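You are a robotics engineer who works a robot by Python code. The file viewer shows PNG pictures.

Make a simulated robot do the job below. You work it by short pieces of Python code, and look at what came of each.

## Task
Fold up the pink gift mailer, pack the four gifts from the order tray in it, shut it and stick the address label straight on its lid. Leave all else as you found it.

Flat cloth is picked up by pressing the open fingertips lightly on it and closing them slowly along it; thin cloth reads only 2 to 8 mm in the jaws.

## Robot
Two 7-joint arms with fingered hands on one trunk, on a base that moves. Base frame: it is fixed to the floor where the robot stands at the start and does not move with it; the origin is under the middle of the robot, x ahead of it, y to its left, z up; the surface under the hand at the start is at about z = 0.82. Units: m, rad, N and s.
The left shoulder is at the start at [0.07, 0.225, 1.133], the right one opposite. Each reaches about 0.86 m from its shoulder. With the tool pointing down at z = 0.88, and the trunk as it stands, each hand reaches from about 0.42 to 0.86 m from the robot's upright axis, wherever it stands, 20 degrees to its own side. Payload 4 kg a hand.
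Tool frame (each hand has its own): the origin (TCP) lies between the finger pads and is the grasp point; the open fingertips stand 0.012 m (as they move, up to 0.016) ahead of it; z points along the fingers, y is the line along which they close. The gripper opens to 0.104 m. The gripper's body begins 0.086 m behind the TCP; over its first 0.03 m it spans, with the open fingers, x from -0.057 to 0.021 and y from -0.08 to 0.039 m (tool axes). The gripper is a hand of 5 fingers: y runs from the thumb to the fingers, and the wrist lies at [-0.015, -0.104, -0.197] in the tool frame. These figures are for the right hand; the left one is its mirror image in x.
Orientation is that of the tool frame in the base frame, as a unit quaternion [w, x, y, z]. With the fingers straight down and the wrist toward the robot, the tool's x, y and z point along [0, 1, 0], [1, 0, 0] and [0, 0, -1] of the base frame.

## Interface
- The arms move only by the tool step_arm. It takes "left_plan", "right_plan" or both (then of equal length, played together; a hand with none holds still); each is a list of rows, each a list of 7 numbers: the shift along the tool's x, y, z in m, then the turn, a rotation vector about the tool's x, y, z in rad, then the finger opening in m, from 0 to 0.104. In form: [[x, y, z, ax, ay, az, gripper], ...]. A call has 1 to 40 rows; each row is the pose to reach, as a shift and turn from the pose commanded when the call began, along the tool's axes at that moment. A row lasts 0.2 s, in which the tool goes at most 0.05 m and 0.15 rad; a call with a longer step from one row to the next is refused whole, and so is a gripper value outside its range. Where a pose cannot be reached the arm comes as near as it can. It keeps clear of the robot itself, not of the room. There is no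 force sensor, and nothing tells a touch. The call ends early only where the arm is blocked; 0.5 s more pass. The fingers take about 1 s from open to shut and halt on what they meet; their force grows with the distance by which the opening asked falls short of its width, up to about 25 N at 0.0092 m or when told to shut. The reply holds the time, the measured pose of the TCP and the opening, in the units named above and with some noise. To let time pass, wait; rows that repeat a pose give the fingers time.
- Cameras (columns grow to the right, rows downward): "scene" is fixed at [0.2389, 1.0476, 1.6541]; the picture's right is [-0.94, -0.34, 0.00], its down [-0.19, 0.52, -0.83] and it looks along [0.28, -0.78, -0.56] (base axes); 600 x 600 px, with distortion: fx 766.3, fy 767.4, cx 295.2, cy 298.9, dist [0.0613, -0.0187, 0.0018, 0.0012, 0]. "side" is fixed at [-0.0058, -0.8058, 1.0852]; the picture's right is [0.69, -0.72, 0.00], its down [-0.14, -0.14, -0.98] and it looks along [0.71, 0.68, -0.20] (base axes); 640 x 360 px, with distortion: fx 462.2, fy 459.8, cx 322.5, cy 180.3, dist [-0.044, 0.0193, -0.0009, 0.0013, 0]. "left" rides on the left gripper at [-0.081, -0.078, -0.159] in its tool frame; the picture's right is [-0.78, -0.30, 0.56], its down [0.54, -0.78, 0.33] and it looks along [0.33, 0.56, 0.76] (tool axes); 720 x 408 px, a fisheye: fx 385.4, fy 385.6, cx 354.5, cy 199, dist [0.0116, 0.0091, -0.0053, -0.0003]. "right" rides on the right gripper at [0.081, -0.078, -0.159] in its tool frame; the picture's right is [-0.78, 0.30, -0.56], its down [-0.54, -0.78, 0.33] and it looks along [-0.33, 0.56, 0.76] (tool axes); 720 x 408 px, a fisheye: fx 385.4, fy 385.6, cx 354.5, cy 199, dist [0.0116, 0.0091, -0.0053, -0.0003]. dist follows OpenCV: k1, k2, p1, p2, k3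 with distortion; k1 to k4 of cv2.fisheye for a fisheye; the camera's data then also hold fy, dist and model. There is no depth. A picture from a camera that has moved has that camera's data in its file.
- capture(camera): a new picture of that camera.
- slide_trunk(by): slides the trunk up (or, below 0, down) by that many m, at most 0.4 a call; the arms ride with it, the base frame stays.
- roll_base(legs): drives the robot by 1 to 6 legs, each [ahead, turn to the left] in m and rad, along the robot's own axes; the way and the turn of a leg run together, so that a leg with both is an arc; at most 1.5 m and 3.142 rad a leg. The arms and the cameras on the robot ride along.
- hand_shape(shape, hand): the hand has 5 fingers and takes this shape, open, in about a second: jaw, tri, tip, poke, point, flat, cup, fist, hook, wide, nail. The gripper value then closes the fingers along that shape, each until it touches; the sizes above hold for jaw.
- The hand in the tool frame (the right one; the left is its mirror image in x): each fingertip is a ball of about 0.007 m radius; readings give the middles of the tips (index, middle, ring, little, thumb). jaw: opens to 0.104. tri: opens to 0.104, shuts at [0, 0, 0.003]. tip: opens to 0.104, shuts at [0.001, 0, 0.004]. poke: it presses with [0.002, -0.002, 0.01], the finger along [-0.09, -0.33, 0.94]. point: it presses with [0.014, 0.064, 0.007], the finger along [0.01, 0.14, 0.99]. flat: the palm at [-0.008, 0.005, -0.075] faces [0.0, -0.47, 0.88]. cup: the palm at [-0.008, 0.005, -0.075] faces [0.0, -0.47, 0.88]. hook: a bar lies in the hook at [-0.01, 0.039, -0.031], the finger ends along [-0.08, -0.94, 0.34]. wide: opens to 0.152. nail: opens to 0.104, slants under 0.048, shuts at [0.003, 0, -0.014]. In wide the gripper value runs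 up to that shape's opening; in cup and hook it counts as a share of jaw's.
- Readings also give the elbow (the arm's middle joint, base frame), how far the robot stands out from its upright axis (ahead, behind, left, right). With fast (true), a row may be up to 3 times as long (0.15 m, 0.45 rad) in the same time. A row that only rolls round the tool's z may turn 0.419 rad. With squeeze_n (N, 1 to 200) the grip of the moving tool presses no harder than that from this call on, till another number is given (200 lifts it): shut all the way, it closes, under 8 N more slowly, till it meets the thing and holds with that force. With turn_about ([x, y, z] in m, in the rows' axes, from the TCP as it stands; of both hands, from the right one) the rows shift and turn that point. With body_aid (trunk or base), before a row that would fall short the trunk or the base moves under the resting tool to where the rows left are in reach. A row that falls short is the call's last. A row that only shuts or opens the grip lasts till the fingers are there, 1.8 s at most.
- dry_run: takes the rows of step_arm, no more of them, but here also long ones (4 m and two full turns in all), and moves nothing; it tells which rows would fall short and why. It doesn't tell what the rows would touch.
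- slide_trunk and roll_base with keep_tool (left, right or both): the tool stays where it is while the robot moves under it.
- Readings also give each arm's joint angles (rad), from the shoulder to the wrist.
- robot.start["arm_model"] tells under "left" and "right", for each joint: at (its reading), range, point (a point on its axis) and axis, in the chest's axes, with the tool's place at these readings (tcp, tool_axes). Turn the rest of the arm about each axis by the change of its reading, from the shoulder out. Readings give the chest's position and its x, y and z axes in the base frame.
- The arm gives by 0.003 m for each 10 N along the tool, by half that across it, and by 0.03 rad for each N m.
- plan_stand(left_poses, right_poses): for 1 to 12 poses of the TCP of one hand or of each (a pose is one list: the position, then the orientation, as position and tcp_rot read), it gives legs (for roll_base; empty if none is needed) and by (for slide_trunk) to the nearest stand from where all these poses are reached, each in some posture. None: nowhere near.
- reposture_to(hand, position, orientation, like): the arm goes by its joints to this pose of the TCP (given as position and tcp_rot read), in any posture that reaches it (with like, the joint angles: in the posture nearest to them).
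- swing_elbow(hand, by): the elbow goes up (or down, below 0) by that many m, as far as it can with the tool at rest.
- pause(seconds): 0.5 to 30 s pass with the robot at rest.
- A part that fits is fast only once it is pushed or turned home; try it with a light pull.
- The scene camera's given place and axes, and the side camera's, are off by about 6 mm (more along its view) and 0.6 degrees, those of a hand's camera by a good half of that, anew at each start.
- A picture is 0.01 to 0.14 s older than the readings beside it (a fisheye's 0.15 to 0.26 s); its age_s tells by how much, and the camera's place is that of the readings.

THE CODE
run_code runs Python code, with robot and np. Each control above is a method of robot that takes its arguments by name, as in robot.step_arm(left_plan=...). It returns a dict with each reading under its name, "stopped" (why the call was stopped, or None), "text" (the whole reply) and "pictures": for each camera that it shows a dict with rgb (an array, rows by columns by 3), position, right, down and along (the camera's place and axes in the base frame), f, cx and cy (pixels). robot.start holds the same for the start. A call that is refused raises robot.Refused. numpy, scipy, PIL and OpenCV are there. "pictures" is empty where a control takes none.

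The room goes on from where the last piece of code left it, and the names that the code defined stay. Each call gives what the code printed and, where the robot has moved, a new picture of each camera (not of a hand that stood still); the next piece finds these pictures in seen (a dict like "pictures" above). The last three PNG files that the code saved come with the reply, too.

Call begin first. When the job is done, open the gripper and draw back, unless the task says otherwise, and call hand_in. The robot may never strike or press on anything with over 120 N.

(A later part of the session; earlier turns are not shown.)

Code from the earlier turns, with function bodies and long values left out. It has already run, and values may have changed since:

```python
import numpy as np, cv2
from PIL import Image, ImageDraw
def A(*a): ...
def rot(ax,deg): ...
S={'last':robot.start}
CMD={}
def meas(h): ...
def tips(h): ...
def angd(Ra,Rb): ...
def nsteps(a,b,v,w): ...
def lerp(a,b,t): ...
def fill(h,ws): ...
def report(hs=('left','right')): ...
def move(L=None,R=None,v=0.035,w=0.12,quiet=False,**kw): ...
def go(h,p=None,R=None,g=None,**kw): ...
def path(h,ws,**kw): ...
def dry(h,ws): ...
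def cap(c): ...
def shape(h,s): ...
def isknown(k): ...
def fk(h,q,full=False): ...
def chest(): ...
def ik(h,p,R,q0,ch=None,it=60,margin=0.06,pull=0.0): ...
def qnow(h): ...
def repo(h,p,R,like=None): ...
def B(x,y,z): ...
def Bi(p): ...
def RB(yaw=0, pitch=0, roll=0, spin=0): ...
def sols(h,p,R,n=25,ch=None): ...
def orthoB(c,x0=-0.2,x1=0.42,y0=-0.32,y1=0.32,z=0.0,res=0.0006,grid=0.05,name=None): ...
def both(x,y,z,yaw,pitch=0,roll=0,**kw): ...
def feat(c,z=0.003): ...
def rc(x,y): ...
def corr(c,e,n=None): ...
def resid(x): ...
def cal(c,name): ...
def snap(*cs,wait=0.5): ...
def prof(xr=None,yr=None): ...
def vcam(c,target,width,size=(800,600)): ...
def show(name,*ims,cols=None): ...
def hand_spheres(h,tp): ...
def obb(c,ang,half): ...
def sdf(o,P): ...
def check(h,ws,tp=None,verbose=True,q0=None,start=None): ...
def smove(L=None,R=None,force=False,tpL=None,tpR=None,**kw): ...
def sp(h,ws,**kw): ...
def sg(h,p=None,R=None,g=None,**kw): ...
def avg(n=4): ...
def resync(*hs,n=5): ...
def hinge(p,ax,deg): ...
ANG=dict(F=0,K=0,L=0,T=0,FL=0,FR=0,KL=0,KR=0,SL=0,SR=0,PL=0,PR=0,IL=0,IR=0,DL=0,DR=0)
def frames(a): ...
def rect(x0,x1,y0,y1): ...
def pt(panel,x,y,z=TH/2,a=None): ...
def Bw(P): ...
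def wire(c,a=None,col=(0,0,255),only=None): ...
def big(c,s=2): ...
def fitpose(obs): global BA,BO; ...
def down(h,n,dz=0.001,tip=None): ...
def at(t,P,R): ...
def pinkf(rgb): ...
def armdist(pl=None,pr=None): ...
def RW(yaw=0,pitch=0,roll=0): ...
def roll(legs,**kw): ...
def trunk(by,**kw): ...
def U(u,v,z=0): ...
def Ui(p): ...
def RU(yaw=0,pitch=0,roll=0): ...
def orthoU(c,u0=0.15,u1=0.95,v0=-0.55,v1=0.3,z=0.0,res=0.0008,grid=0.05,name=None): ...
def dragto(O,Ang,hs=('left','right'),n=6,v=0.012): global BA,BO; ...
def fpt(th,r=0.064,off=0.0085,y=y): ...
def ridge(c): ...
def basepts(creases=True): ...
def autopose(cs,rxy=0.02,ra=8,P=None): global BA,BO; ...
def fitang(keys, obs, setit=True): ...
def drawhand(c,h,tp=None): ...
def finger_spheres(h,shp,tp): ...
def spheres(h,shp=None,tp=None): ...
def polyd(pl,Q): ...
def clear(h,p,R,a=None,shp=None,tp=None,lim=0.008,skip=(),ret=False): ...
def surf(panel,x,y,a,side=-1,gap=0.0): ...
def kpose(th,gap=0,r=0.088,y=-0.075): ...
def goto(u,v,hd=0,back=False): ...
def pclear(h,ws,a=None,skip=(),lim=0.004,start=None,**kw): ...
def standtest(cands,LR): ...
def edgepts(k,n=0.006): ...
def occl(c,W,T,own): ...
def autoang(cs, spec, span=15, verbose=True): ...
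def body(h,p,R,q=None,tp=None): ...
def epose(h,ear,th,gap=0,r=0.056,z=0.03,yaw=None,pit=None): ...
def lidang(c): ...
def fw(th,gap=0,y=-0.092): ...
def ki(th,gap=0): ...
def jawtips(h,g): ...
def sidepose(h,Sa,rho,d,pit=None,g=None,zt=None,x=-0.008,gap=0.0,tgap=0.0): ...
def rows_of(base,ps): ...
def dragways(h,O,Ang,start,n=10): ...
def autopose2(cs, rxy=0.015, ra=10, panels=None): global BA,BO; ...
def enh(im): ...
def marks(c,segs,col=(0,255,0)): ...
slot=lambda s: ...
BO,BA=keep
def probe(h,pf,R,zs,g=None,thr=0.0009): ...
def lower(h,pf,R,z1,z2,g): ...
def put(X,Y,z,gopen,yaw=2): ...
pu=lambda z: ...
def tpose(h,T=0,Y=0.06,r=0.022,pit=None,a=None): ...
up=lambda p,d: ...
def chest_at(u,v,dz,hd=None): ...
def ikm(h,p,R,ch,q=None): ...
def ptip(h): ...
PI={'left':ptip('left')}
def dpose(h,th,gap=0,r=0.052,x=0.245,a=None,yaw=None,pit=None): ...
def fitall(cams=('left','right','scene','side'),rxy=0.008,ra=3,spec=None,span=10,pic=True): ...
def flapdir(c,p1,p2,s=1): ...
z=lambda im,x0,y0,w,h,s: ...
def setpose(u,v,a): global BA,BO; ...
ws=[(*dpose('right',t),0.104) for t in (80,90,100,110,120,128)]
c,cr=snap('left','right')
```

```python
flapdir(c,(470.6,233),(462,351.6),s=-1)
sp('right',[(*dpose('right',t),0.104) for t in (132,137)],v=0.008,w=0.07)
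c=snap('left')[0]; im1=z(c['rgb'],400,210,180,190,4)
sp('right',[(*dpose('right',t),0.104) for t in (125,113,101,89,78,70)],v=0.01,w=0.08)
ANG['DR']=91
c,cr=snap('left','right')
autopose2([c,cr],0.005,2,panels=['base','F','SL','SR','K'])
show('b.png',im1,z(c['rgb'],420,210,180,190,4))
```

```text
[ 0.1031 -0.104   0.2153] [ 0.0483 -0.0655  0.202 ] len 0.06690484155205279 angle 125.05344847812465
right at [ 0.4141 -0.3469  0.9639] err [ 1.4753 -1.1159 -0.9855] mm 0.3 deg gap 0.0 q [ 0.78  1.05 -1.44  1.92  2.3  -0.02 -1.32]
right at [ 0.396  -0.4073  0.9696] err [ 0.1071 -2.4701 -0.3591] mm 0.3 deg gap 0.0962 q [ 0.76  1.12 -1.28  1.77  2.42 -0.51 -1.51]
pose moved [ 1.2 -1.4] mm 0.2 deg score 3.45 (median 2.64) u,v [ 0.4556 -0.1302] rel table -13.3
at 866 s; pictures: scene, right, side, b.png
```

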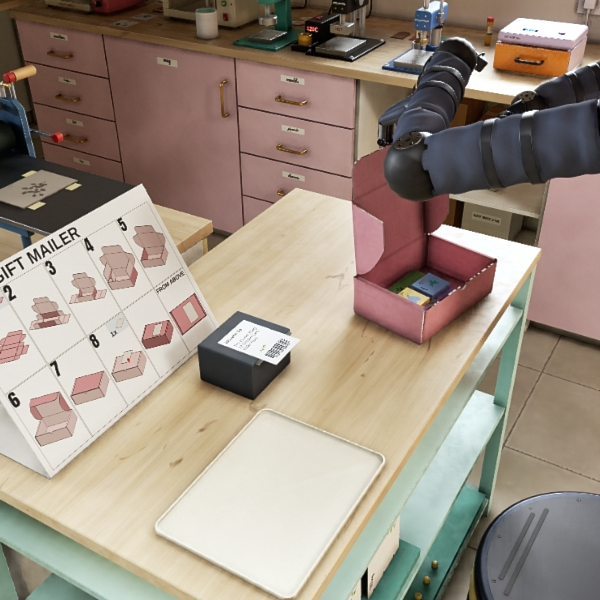

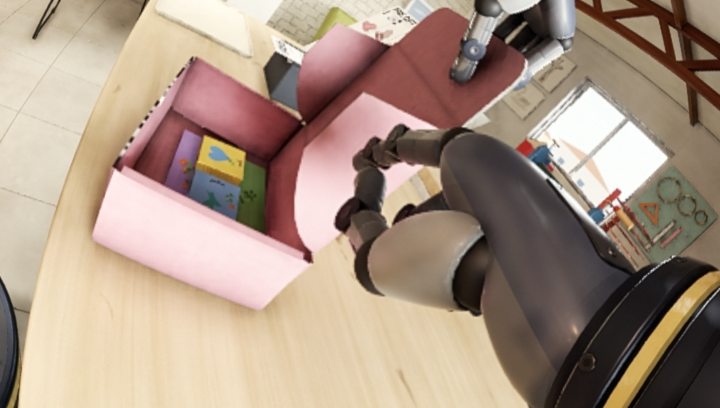

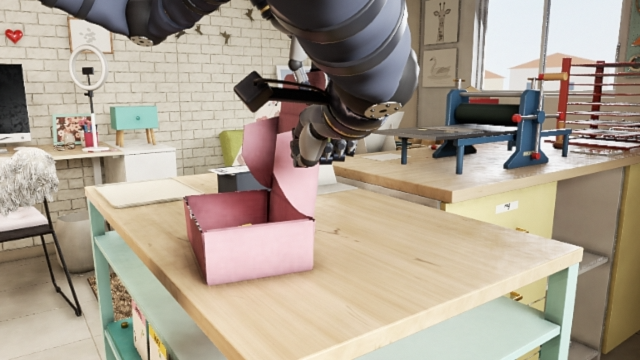

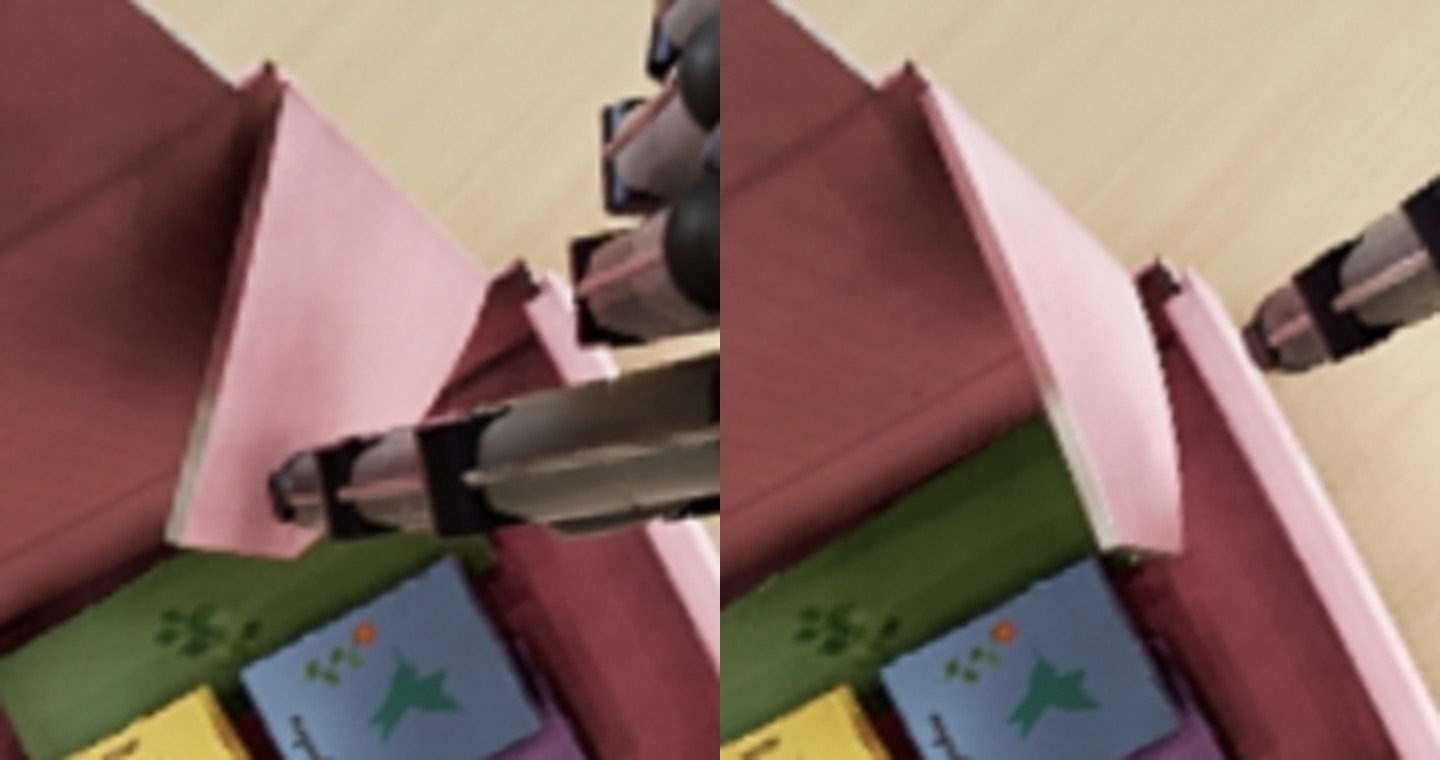

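```python
flapdir(c,(471.3,233.5),(517,346.7),s=-1)
sg('right',CMD['right'][0]+rot('z',BA)@A(0,-0.05,0.05),CMD['right'][1],0.104)
go('left',None,None,0.014); go('left',None,None,0.045)
sp('left',[(CMD['left'][0]+A(0,0,0.085),CMD['left'][1],0.05),(B(0.03,0.24,0.31),RB(-45,20),0.05)],v=0.025)
sp('right',[(B(0.03,-0.30,0.28),RB(50,20),0.104)])
ANG.update(L=-1,T=-1.5,DR=95)
c,cr,cs,cd=snap('left','right','scene','side')
autopose2([c,cr],0.006,2,panels=['base','F','SL','SR','K'])
autoang([c,cr],[(['L'],['L']),(['T'],['T']),(['DL'],['DL']),(['DR'],['DR'])],5)
show('a.png',z(wire(c,ANG),380,0,320,330,2.4),z(wire(cr,ANG),10,0,320,330,2.4))
```

```text
[ 0.1009 -0.1034  0.2153] [ 0.0345 -0.094   0.202 ] len 0.06706195952098677 angle 98.08270935026383
right at [ 0.3769 -0.4506  1.0208] err [ 1.298  -0.0724  0.8409] mm 0.3 deg gap 0.0962 q [ 0.77  1.28 -1.2   1.83  2.48 -0.63 -1.49]
left at [ 0.4984 -0.3025  1.0711] err [-0.2277 -0.651   0.6056] mm 0.2 deg gap 0.0121 q [ 1.2   0.22 -1.3   1.67  0.7  -1.53  1.11]
left at [ 0.4984 -0.3026  1.0712] err [-0.2277 -0.751   0.7056] mm 0.2 deg gap 0.0413 q [ 1.2   0.22 -1.3   1.67  0.7  -1.53  1.11]
left at [ 0.5483 -0.0058  1.1331] err [-0.4222 -1.1367  2.1   ] mm 0.2 deg gap 0.0483 q [ 0.87  1.26 -0.88  1.87  1.93 -0.77 -0.67]
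right at [ 0.3296 -0.4995  1.1008] err [ 0.0197 -1.3016 -0.2   ] mm 0.5 deg gap 0.0962 q [ 0.88  1.7  -1.23  2.3   1.52 -0.26 -0.14]
pose moved [1.6 2.2] mm 0.7 deg score 4.49 (median 3.60) u,v [ 0.4577 -0.1285] rel table -12.6
{'L': -3.6} score 1.52 (median 1.19)
{'T': 2.6} score 1.37 (median 1.20)
{'DL': 92.7} score 2.41 (median 2.29)
{'DR': 100.3} score 2.61 (median 2.34)
at 875 s; pictures: scene, right, left, side, a.png
```

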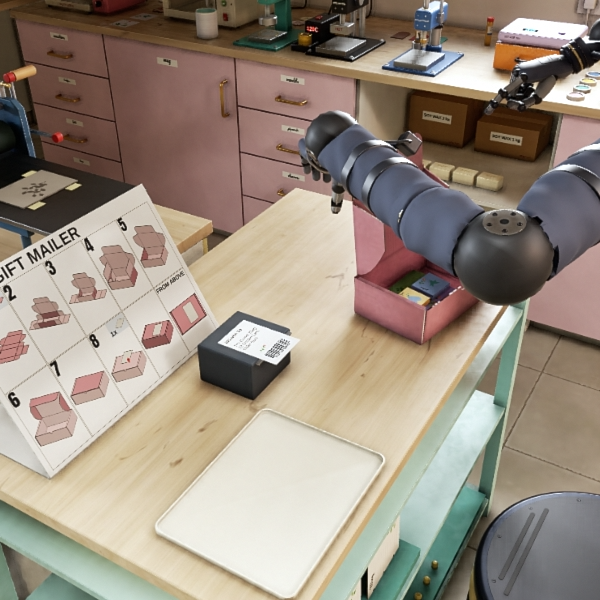

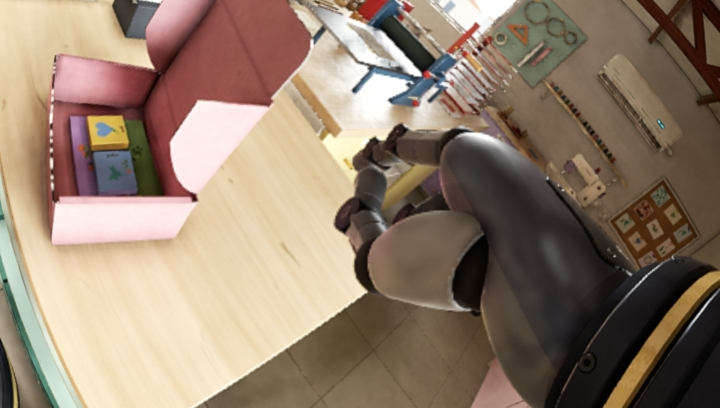

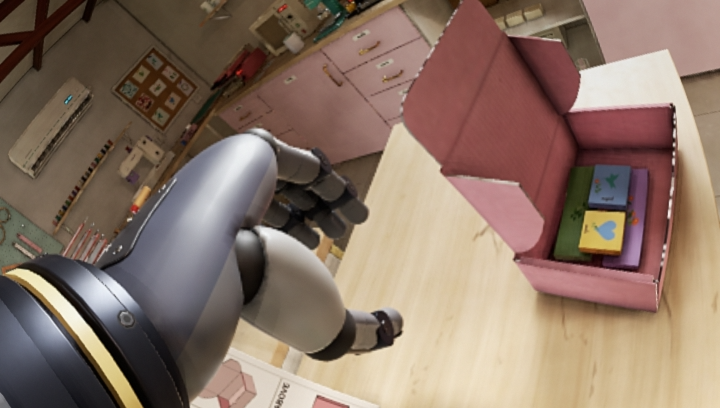

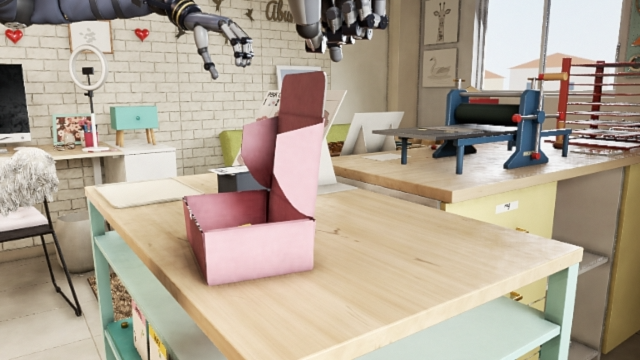

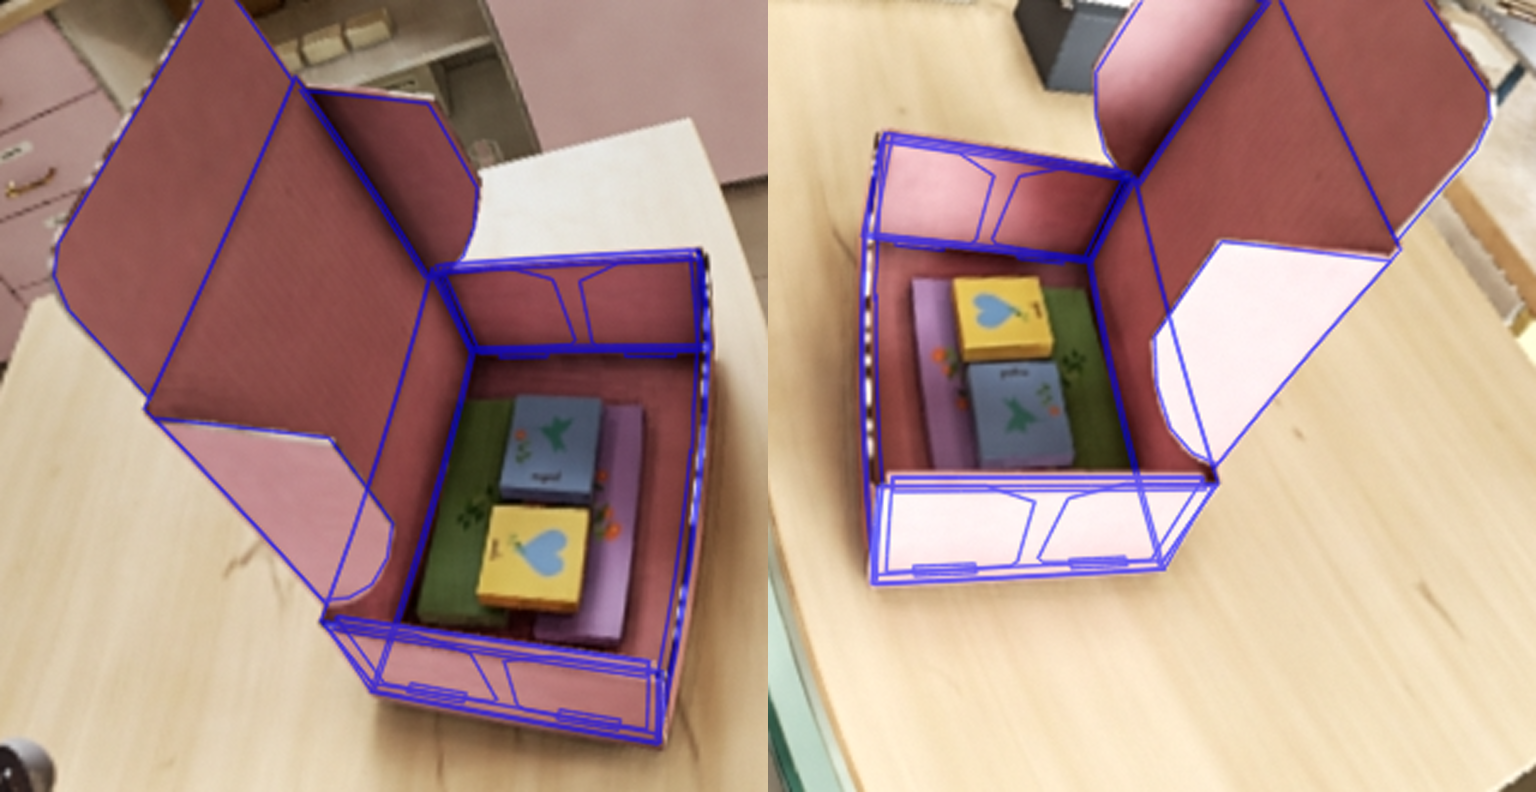

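```python
ANG.update(L=-2.5,T=0.5,DL=92,DR=99)
def bpose(gap=0.0,Y=-0.065,r=0.052,yaw=98,pit=45):
    return at(PI['right'],surf('K',0.0765+r,Y,ANG,gap=gap),RB(yaw,pit))
for yaw in (92,100,108):
  for pit in (35,50,62):
    p,R=bpose(yaw=yaw,pit=pit)
    print(yaw,pit,np.round(ikm('right',p,R,None)[1:],3),clear('right',p,R,ANG,lim=0.01))
def tpit(T): return np.interp(T,[0,30,60,80,105],[-5,28,55,70,80])
q=qnow('left')
for T in (0,15,30,45,60,75,90,105):
    p,R=tpose('left',T,-0.035,0.048,tpit(T))
    q,e,m=ikm('left',p,R,None,q)
    print(T,np.round(Bi(p),3),round(e,3),round(m,2),np.round(q,2),clear('left',p,R,{**ANG,'T':T},tp=jawtips('left',0.003),lim=0.01),'elbow',np.round(Ui(ik('left',p,R,q)[2][3]),2))
```

```text
92 35 [0.    0.762] [(-3.2, 'K', 'tip4'), (-1.8, 'KR', 'thb'), (-1.2, 'L', 'f0pip'), (0.6, 'SR', 'thb'), (2.1, 'DR', 'f0a'), (5.6, 'IR', 'tip4')]
92 50 [0.004 0.09 ] [(-2.4, 'K', 'tip4'), (-1.2, 'KR', 'thb'), (0.2, 'L', 'f0pip'), (0.9, 'SR', 'thb'), (1.3, 'DR', 'f0pip'), (6.0, 'IR', 'tip4'), (6.4, 'table', 'wrist')]
92 62 [0.04 0.02] [(-37.3, 'table', 'wrist'), (-1.9, 'K', 'tip4'), (0.0, 'SR', 'thip'), (0.1, 'KR', 'thip'), (4.5, 'L', 'f0pip'), (5.7, 'DR', 'f0pip'), (6.8, 'IR', 'thb')]
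100 35 [0.    0.503] [(0.5, 'K', 'tip0'), (2.8, 'L', 'f0b'), (5.2, 'KR', 'tip4'), (7.3, 'DR', 'f0pip'), (7.8, 'SR', 'thb')]
100 50 [0.028 0.024] [(0.5, 'K', 'tip0'), (5.2, 'L', 'f0pip'), (5.8, 'KR', 'thb'), (6.2, 'DR', 'f0pip'), (6.5, 'table', 'wrist'), (7.7, 'SR', 'thb')]
100 62 [0.066 0.407] [(-37.2, 'table', 'wrist'), (0.6, 'K', 'tip0'), (6.3, 'KR', 'thb'), (7.4, 'SR', 'thip'), (8.9, 'L', 'f0pip'), (9.8, 'DR', 'f0pip')]
108 35 [0.027 0.02 ] [(0.3, 'K', 'tip0'), (5.1, 'L', 'f0dip')]
108 50 [0.05 0.02] [(0.4, 'K', 'tip0'), (5.1, 'table', 'wrist'), (8.2, 'L', 'f0dip')]
108 62 [0.086 0.359] [(-42.1, 'table', 'wrist'), (0.5, 'K', 'tip0')]
0 [ 0.104 -0.035  0.275] 0.0 0.47 [ 1.3   0.27 -1.33  1.69  0.81 -1.54  1.14] [(0.0, 'T', 'tip0')] elbow [0.4  0.15 0.43]
15 [ 0.091 -0.035  0.274] 0.0 0.48 [ 1.22  0.35 -1.4   1.94  0.46 -1.52  1.32] [(0.0, 'T', 'tip0')] elbow [0.39 0.17 0.4 ]
30 [ 0.078 -0.035  0.271] 0.0 0.43 [ 0.92  0.36 -1.32  2.08 -0.07 -1.53  1.25] [(0.0, 'T', 'tip0')] elbow [0.34 0.18 0.32]
45 [ 0.066 -0.035  0.264] 0.0 0.4 [ 0.54  0.33 -1.16  2.11 -0.56 -1.32  1.1 ] [(0.0, 'T', 'tip0')] elbow [0.26 0.17 0.24]
60 [ 0.057 -0.035  0.254] 0.0 0.47 [ 0.27  0.3  -1.06  2.05 -1.01 -1.02  1.22] [(0.0, 'T', 'tip0')] elbow [0.18 0.17 0.2 ]
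75 [ 0.051 -0.035  0.242] 0.0 0.59 [ 0.18  0.3  -1.05  1.92 -1.43 -0.92  1.54] [(-0.0, 'T', 'tip1')] elbow [0.16 0.17 0.19]
90 [ 0.047 -0.035  0.23 ] 0.0 0.72 [ 0.22  0.33 -1.15  1.79 -1.66 -1.02  1.8 ] [(-0.2, 'T', 'tip1')] elbow [0.17 0.18 0.2 ]
105 [ 0.048 -0.035  0.217] 0.0 0.73 [ 0.29  0.33 -1.25  1.66 -1.78 -1.15  1.96] [(-0.6, 'T', 'tip1')] elbow [0.19 0.17 0.2 ]
at 875 s; pictures: none, as the robot has not moved
```

```python
resync('left','right',n=1)
bp=lambda gap: bpose(gap,Y=-0.062,r=0.047,yaw=101,pit=39)
p,R=bp(0.001); print(clear('right',p,R,ANG,lim=0.012),ikm('right',p,R,None)[1:])
Rz=rot('z',BA)
wr=[(bp(0.012)[0]+Rz@A(-0.03,-0.10,0.08),RB(90,30),0.104),(bp(0.012)[0]+Rz@A(0,-0.075,0.01),R,0.104),(*bp(0.012),0.104),(*bp(0.003),0.104)]
d=pclear('right',wr,a=ANG); print(d); print(dry('right',wr))
```

```text
left at [ 0.548  -0.0056  1.1329] err [-0.7222 -0.9367  1.9   ] mm 0.3 deg gap 0.0483 q [ 0.87  1.26 -0.88  1.87  1.93 -0.77 -0.67]
right at [ 0.3292 -0.4992  1.1009] err [-0.3803 -1.0016 -0.1   ] mm 0.4 deg gap 0.0962 q [ 0.88  1.7  -1.23  2.3   1.52 -0.26 -0.15]
[(1.5, 'K', 'tip0'), (5.4, 'L', 'f0pip'), (7.3, 'KR', 'thb'), (9.8, 'SR', 'thb'), (9.9, 'DR', 'f0a')] (np.float64(0.004201789726274199), np.float64(0.09036836390540123))
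right near: [(('K', 'tip0'), (3.5, 3))]
3.5
right hand would fall short: row 2, 3, 4 (row 2: the arm is stretched; short by 0.008 m and 0.017 rad; the last pose is in reach with the trunk moved by -0.1 m; with body_aid the robot looks for a place from which the rows are in reach)
right fingertips at the last pose, as now bent (base frame): [[0.486, -0.303, 0.87], [0.489, -0.396, 0.87], [0.503, -0.404, 0.873], [0.514, -0.41, 0.876], [0.472, -0.343, 0.87]]
at 875 s; pictures: scene, side
```

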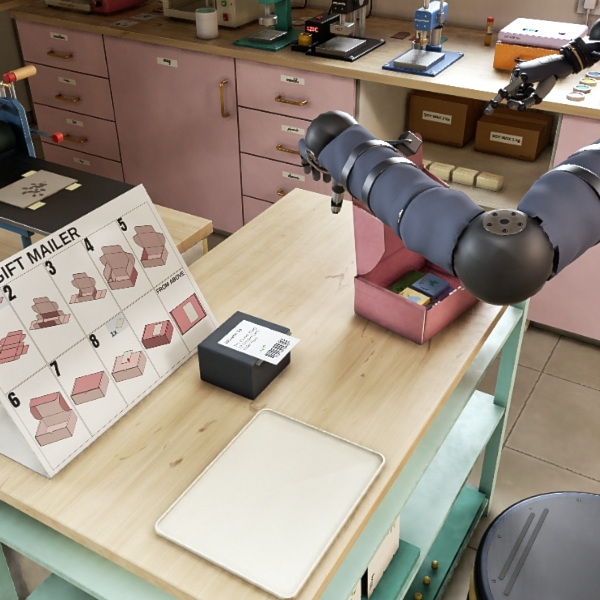

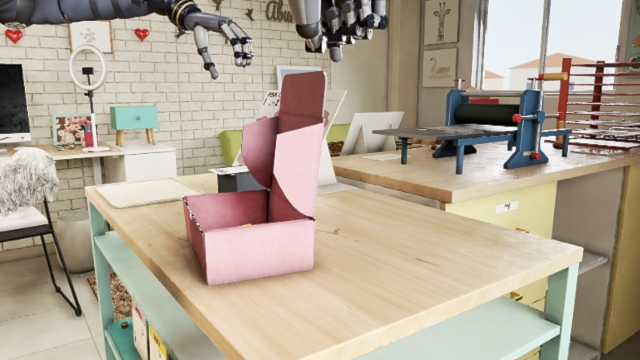

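```python
Lp=[(tpose('left',0,-0.035,0.048,-5)[0]+A(0,0,0.045),RB(0,-5))]+[tpose('left',T,-0.035,0.048,tpit(T)) for T in (0,15,30,45,60,75,90,105)]
standtest([(dz,0,0) for dz in (0,-0.04,-0.06,-0.08,-0.1)],{'left':Lp,'right':[w[:2] for w in wr]})
```

```text
(0, 0, 0)  left err 0.000 margin 0.40 elbowz 0.19 right err 0.012 margin 0.09 elbowz 0.29
(-0.04, 0, 0)  left err 0.000 margin 0.34 elbowz 0.16 right err 0.000 margin 0.39 elbowz 0.22
(-0.06, 0, 0)  left err 0.000 margin 0.31 elbowz 0.14 right err 0.000 margin 0.42 elbowz 0.20
(-0.08, 0, 0)  left err 0.000 margin 0.29 elbowz 0.12 right err 0.000 margin 0.44 elbowz 0.18
(-0.1, 0, 0)  left err 0.000 margin 0.28 elbowz 0.10 right err 0.000 margin 0.46 elbowz 0.16
at 875 s; pictures: none, as the robot has not moved
```

```python
trunk(-0.05)
d=pclear('right',wr,a=ANG); assert d>2
sp('right',wr[:2]); sp('right',wr[2:],v=0.012)
P0_=tpose('left',0,-0.035,0.048,-5)
wl=[(B(0.04,0.20,0.32),RB(-25,10),0.04),(P0_[0]+A(0,0,0.05),P0_[1],0.04),(*P0_,0.04)]
d=pclear('left',wl,a=ANG); print(d); assert d>3
sp('left',wl,v=0.03)
c,cr=snap('left','right')
show('a.png',wire(c,ANG),wire(cr,ANG),cols=1)
print(Bi(tips('right')[0]))
```

```text
None [-0.0202, -0.1302, 1.2812] {}
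right near: [(('K', 'tip0'), (3.5, 3))]
right at [ 0.4646 -0.4274  0.8398] err [-2.7955 -1.4194 -0.3553] mm 0.2 deg gap 0.0962 q [ 0.8   0.52 -1.05  0.61  2.47 -1.45 -2.04]
right at [ 0.4868 -0.3538  0.8289] err [-1.9394 -0.2766 -1.8831] mm 0.3 deg gap 0.0962 q [ 0.77  0.41 -1.03  0.67  2.41 -1.31 -1.98]
9
left at [ 0.5096 -0.284   1.0949] err [ 1.321  -0.2113 -0.7422] mm 0.2 deg gap 0.0401 q [ 1.36  0.26 -1.25  1.69  0.87 -1.62  1.11]
[ 0.0908 -0.0619  0.0472]
at 885 s; pictures: scene, right, left, side, a.png
```

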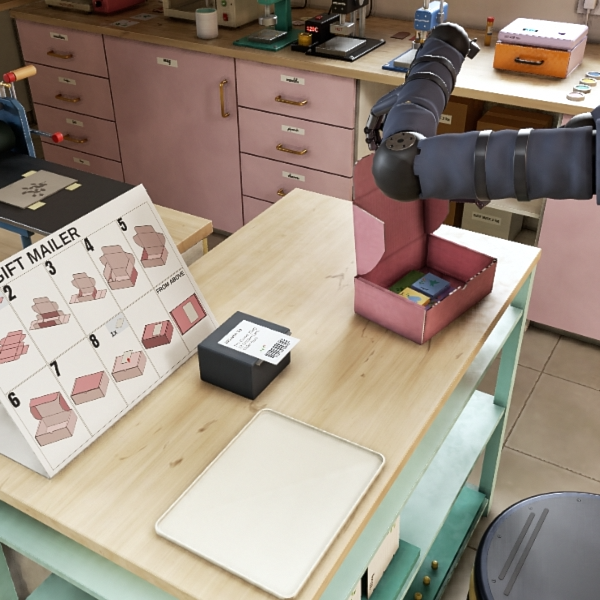

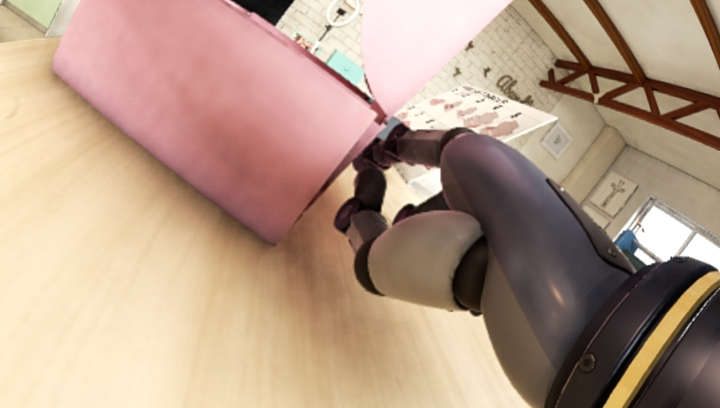

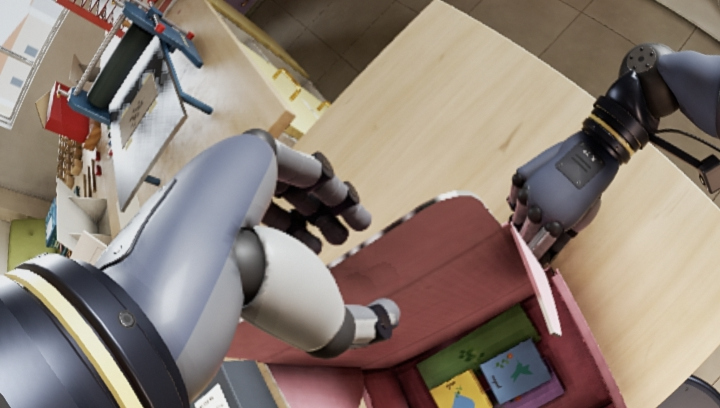

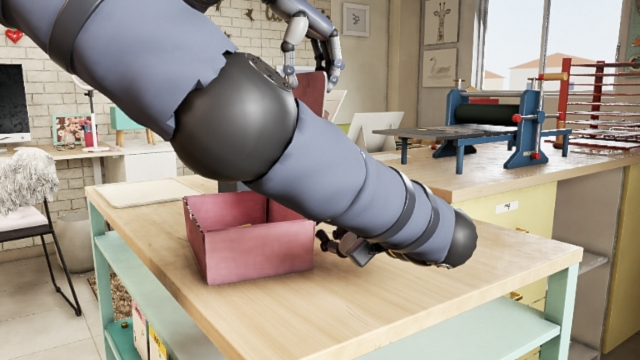

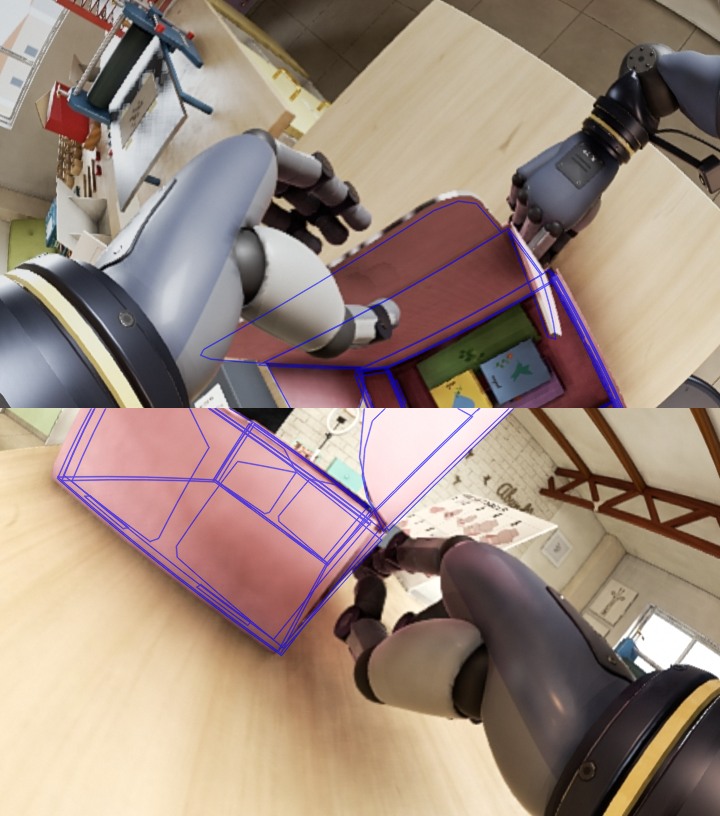

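```python
go('left',None,None,0.013); go('left',None,None,0.0,squeeze_n=200); S['last']=robot.pause(seconds=0.5)
print(S['last']['left_finger_gap'])
ws=[(*tpose('left',T,-0.035,0.048,tpit(T)),0.0) for T in (8,16,24,32,40,50)]
print(dry('left',ws))
sp('left',ws,v=0.006,w=0.06)
ANG['T']=48
c,cr,cs,cd=snap('left','right','scene','side')
show('a.png',wire(c,ANG),wire(cr,ANG),cols=1); show('b.png',z(wire(cs,ANG),300,100,240,260,3))
```

```text
left at [ 0.5099 -0.2838  1.0946] err [ 1.621  -0.0113 -1.0422] mm 0.2 deg gap 0.0119 q [ 1.36  0.26 -1.25  1.69  0.87 -1.62  1.11]
left at [ 0.5101 -0.2836  1.0944] err [ 1.821   0.1887 -1.2422] mm 0.3 deg gap 0.0001 q [ 1.36  0.26 -1.25  1.69  0.87 -1.62  1.11]
0.0
every row is in reach
left fingertips at the last pose, as now bent (base frame): [[0.472, -0.281, 1.085], [0.48, -0.261, 1.084], [0.484, -0.245, 1.085], [0.482, -0.227, 1.093], [0.468, -0.27, 1.076]]
left at [ 0.4679 -0.2695  1.088 ] err [-2.4324 -2.0065  6.2866] mm 0.6 deg gap 0.0 q [ 1.18  0.4  -1.69  2.19 -0.34 -1.64  1.58]
at 894 s; pictures: scene, left, side, a.png, b.png
```

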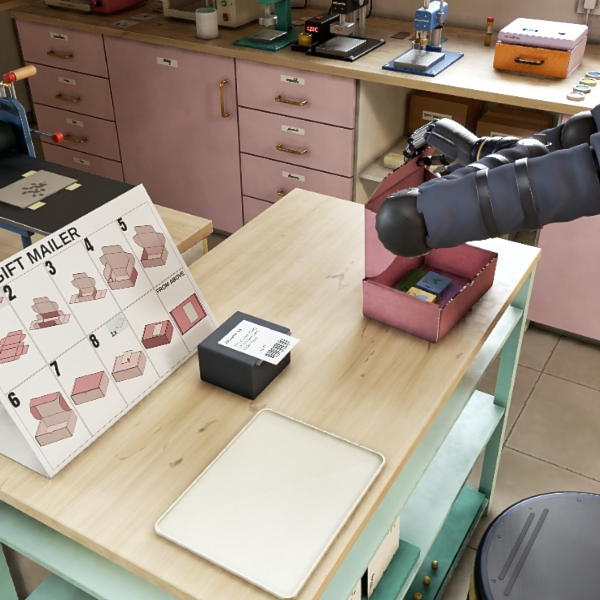

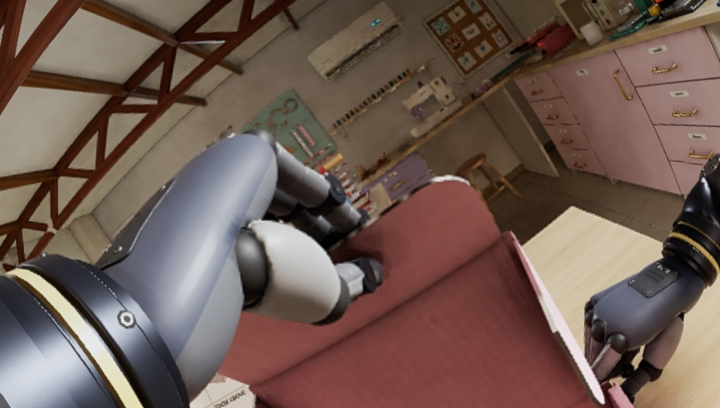

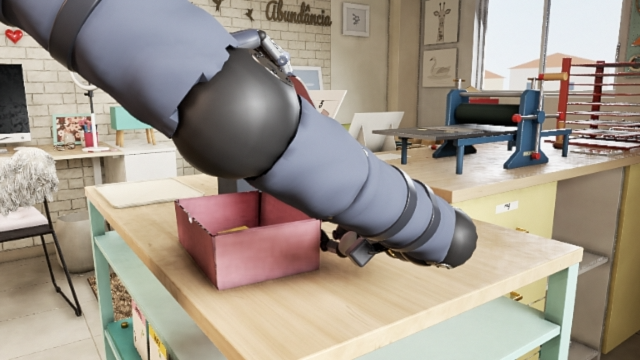

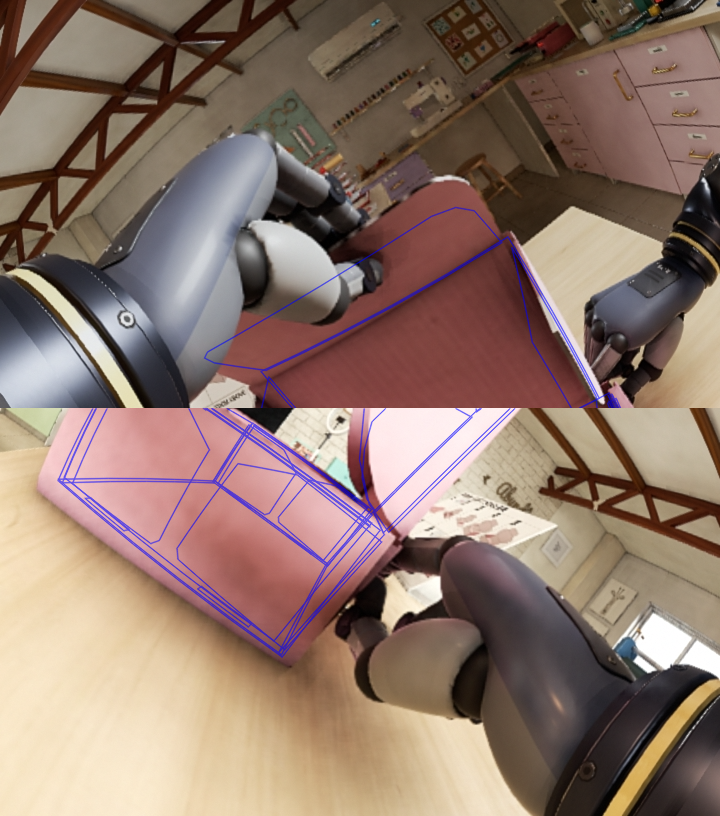

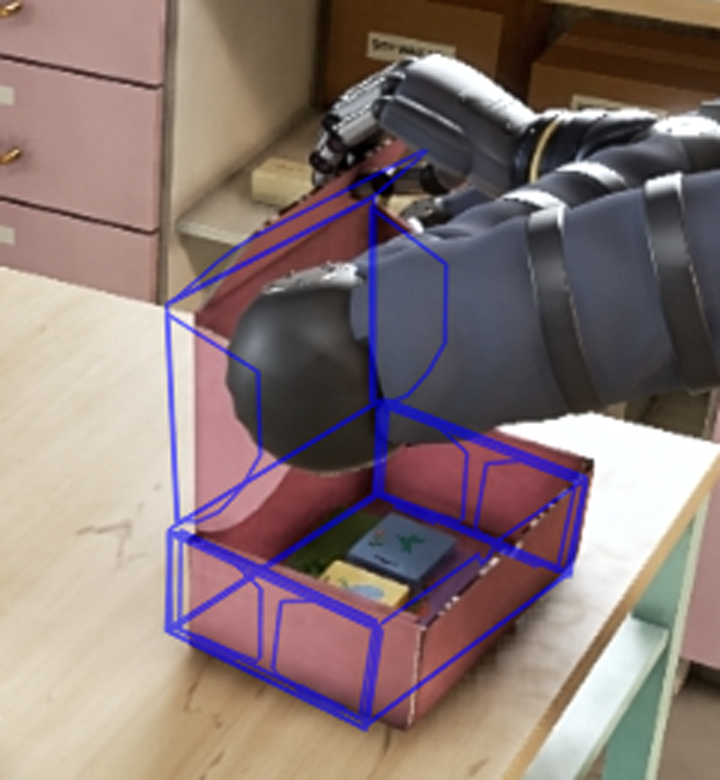

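```python
report(('left',))
autopose2([cs,cr],0.025,9,panels=['base','F','SL','SR','K'])
ANG['T']=38
autoang([c,cs],[(['L','T'],['L','T','DL','DR'])],14)
show('a.png',wire(c,ANG),wire(cr,ANG),cols=1); show('b.png',z(wire(cs,ANG),300,100,240,260,3))
print(Bi(tips('left')),Bi(tips('right')))
```

```text
left at [ 0.468  -0.2697  1.0877] err [-2.3324 -2.2065  5.9866] mm 0.6 deg gap 0.0 q [ 1.18  0.4  -1.69  2.19 -0.34 -1.64  1.58]
pose moved [ -5.6 -12.1] mm 6.8 deg score 3.82 (median 2.16) u,v [ 0.4497 -0.1391] rel table -5.9
{'L': -1.6, 'T': 33.8} score 1.44 (median 0.89)
[[ 0.0715 -0.0408  0.2696]
 [ 0.0715 -0.0234  0.2697]
 [ 0.0712 -0.0069  0.2709]
 [ 0.065   0.0078  0.2801]
 [ 0.0622 -0.0331  0.2623]] [[ 0.0891 -0.0621  0.0476]
 [ 0.1182 -0.1491  0.0482]
 [ 0.1342 -0.153   0.051 ]
 [ 0.1464 -0.1567  0.0533]
 [ 0.087  -0.1028  0.0483]]
at 894 s; pictures: a.png, b.png
```

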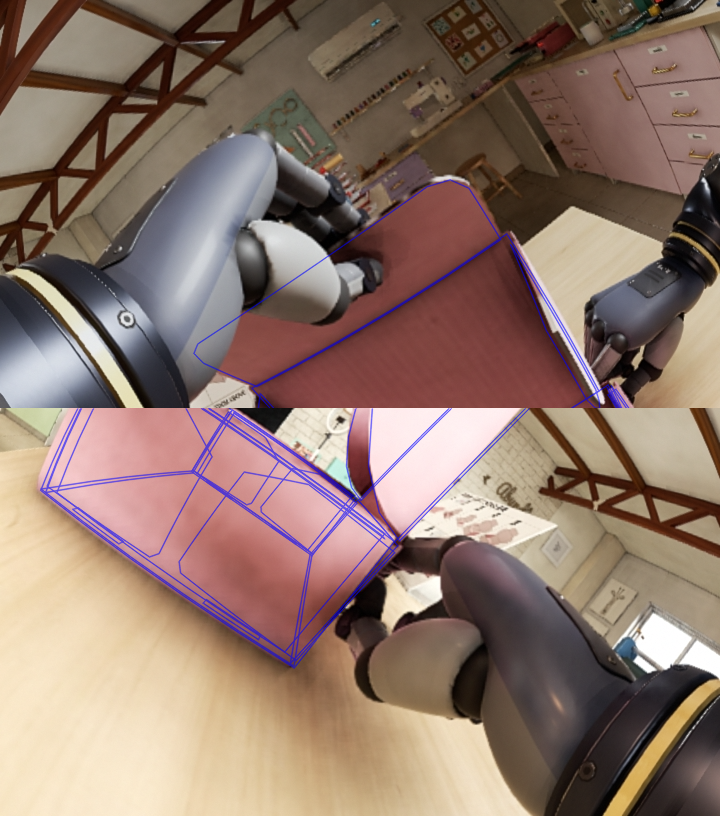

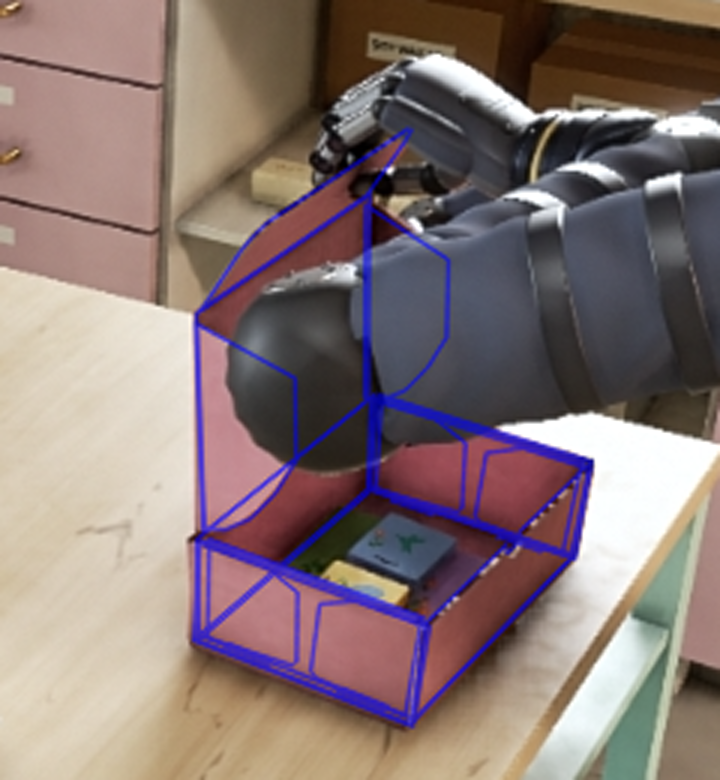

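```python
def tp2(T,pit,Y=-0.034,r=0.049,dy=-6.0):
    P=Bw(pt('T',0.2996+r,Y,0.0015,{**ANG,'T':T}))
    return at(A(0,0,0.0035),P,rot('z',dy)@RB(0,pit))
E=meas('left')[0]-CMD['left'][0]; print(E, Bi(tp2(34,46)[0]), Bi(meas('left')[0]))
ws=[]
for T,pit in [(42,50),(50,54),(58,59),(66,63),(75,68)]:
    p,R=tp2(T,pit); ws.append((p-E*0.7,R,0.0))
sp('left',ws,v=0.006,w=0.05)
ANG['T']=72
c,cr,cs,cd=snap('left','right','scene','side')
autopose2([cs,cr],0.01,4,panels=['base','F','SL','SR','K'])
autoang([c,cs],[(['L','T'],['L','T','DL','DR'])],12)
show('a.png',wire(c,ANG),wire(cr,ANG),cols=1); show('b.png',z(wire(cs,ANG),300,100,240,260,3))
print(Bi(tips('left')))
```

```text
[-0.0023 -0.0022  0.006 ] [ 0.0704 -0.0337  0.2692] [ 0.0637 -0.0336  0.2667]
left at [ 0.4514 -0.2655  1.0638] err [-2.2577 -2.0025  4.7295] mm 0.3 deg gap 0.0001 q [ 1.05  0.35 -1.93  2.04 -0.93 -1.74  1.74]
pose moved [-0.6 -1.8] mm -0.8 deg score 3.87 (median 2.98) u,v [ 0.4489 -0.1408] rel table -6.7
{'L': -4.5, 'T': 81.6} score 1.79 (median 1.18)
[[ 0.052  -0.0384  0.2469]
 [ 0.054  -0.0216  0.2488]
 [ 0.0525 -0.0045  0.2481]
 [ 0.0425  0.0126  0.2515]
 [ 0.0468 -0.0318  0.2365]]
at 897 s; pictures: scene, left, side, a.png, b.png
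```

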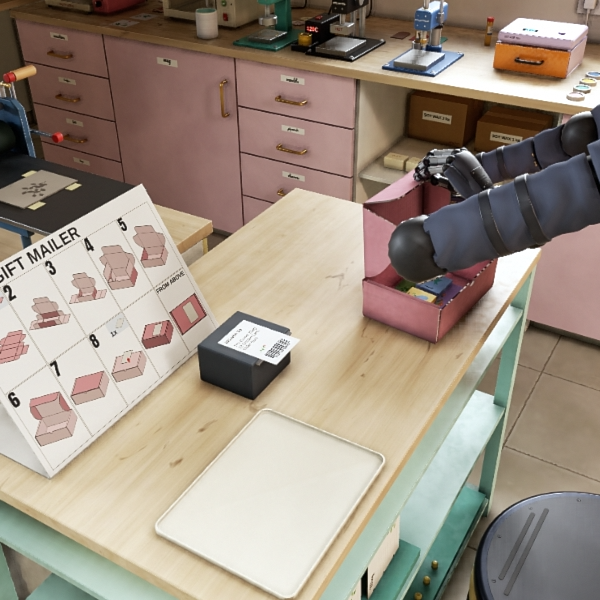

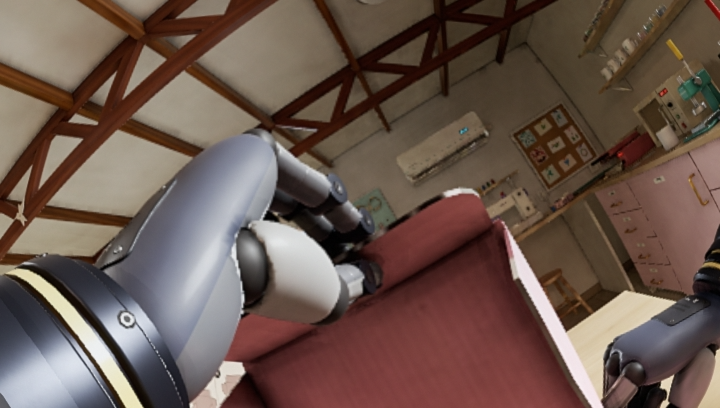

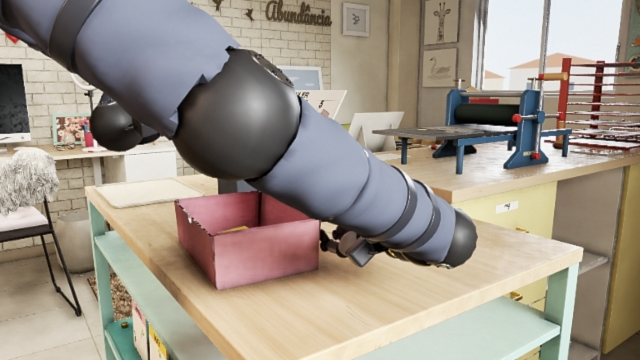

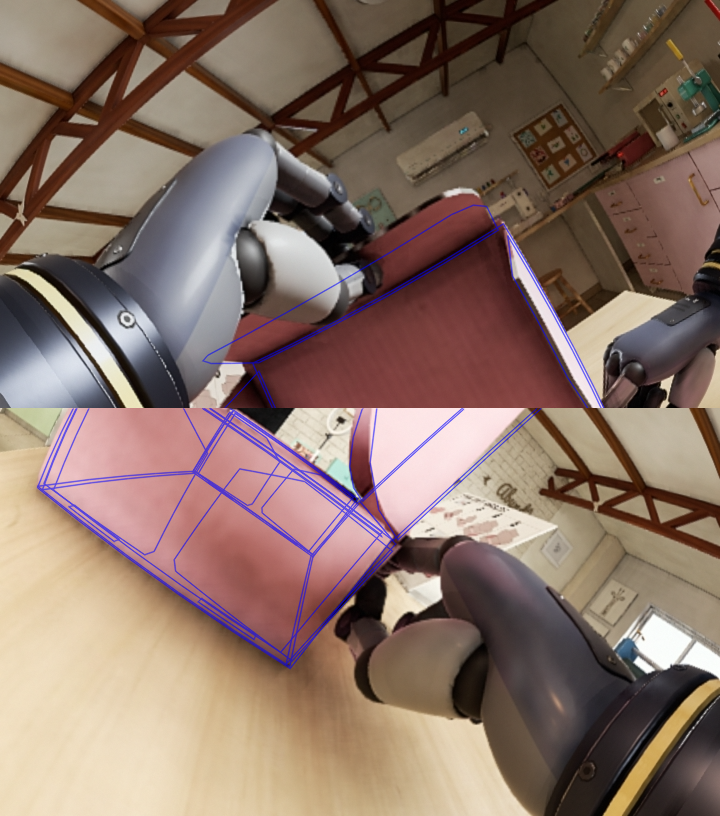

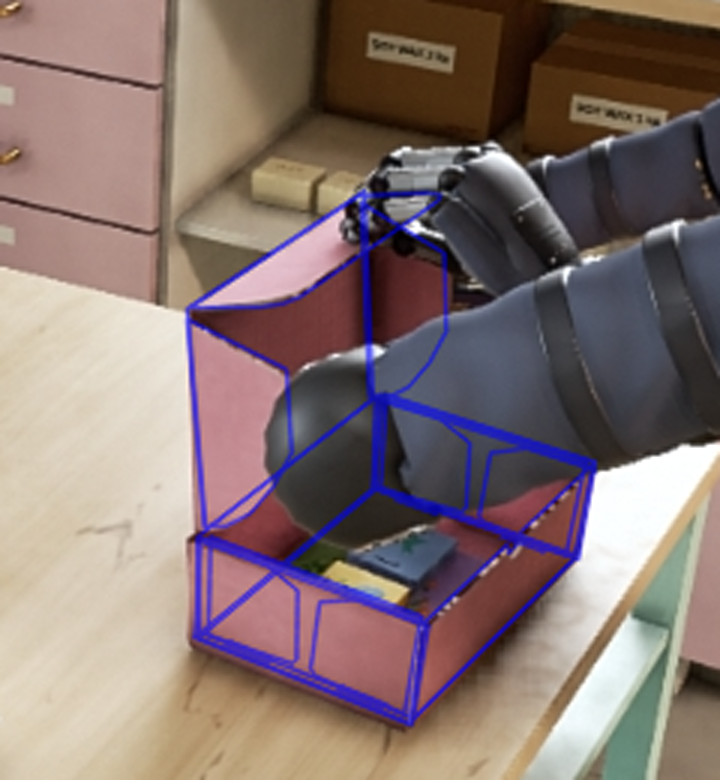

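```python
ANG.update(L=-3.5,T=76)
E=meas('left')[0]-CMD['left'][0]; print(E, Bi(tp2(76,68)[0]), Bi(meas('left')[0]))
ws=[]
for T,pit in [(84,72),(92,76),(101,80)]:
    p,R=tp2(T,pit,Y=-0.032); ws.append((p-E*0.85,R,0.0))
print(dry('left',ws))
sp('left',ws,v=0.006,w=0.05)
ANG['T']=101
c,cr,cs,cd=snap('left','right','scene','side')
show('a.png',wire(c,ANG),c['rgb'],cols=1); show('b.png',z(wire(cs,ANG),300,100,240,260,3),z(cs['rgb'],300,100,240,260,3))
print(Bi(tips('left')))
```

```text
[-0.0023 -0.0017  0.0047] [ 0.0523 -0.0337  0.2424] [ 0.0476 -0.0315  0.2428]
every row is in reach
left fingertips at the last pose, as now bent (base frame): [[0.456, -0.273, 1.044], [0.463, -0.258, 1.045], [0.467, -0.24, 1.044], [0.461, -0.221, 1.045], [0.456, -0.266, 1.032]]
left at [ 0.4514 -0.2649  1.0418] err [-3.0184 -0.6792  4.0552] mm 0.8 deg gap 0.0 q [ 0.93  0.33 -1.94  1.82 -1.24 -1.72  1.86]
[[ 0.0508 -0.0381  0.226 ]
 [ 0.0525 -0.0213  0.228 ]
 [ 0.0512 -0.0042  0.2266]
 [ 0.0395  0.0121  0.2263]
 [ 0.0496 -0.0318  0.2149]]
at 899 s; pictures: scene, left, side, a.png, b.png
```

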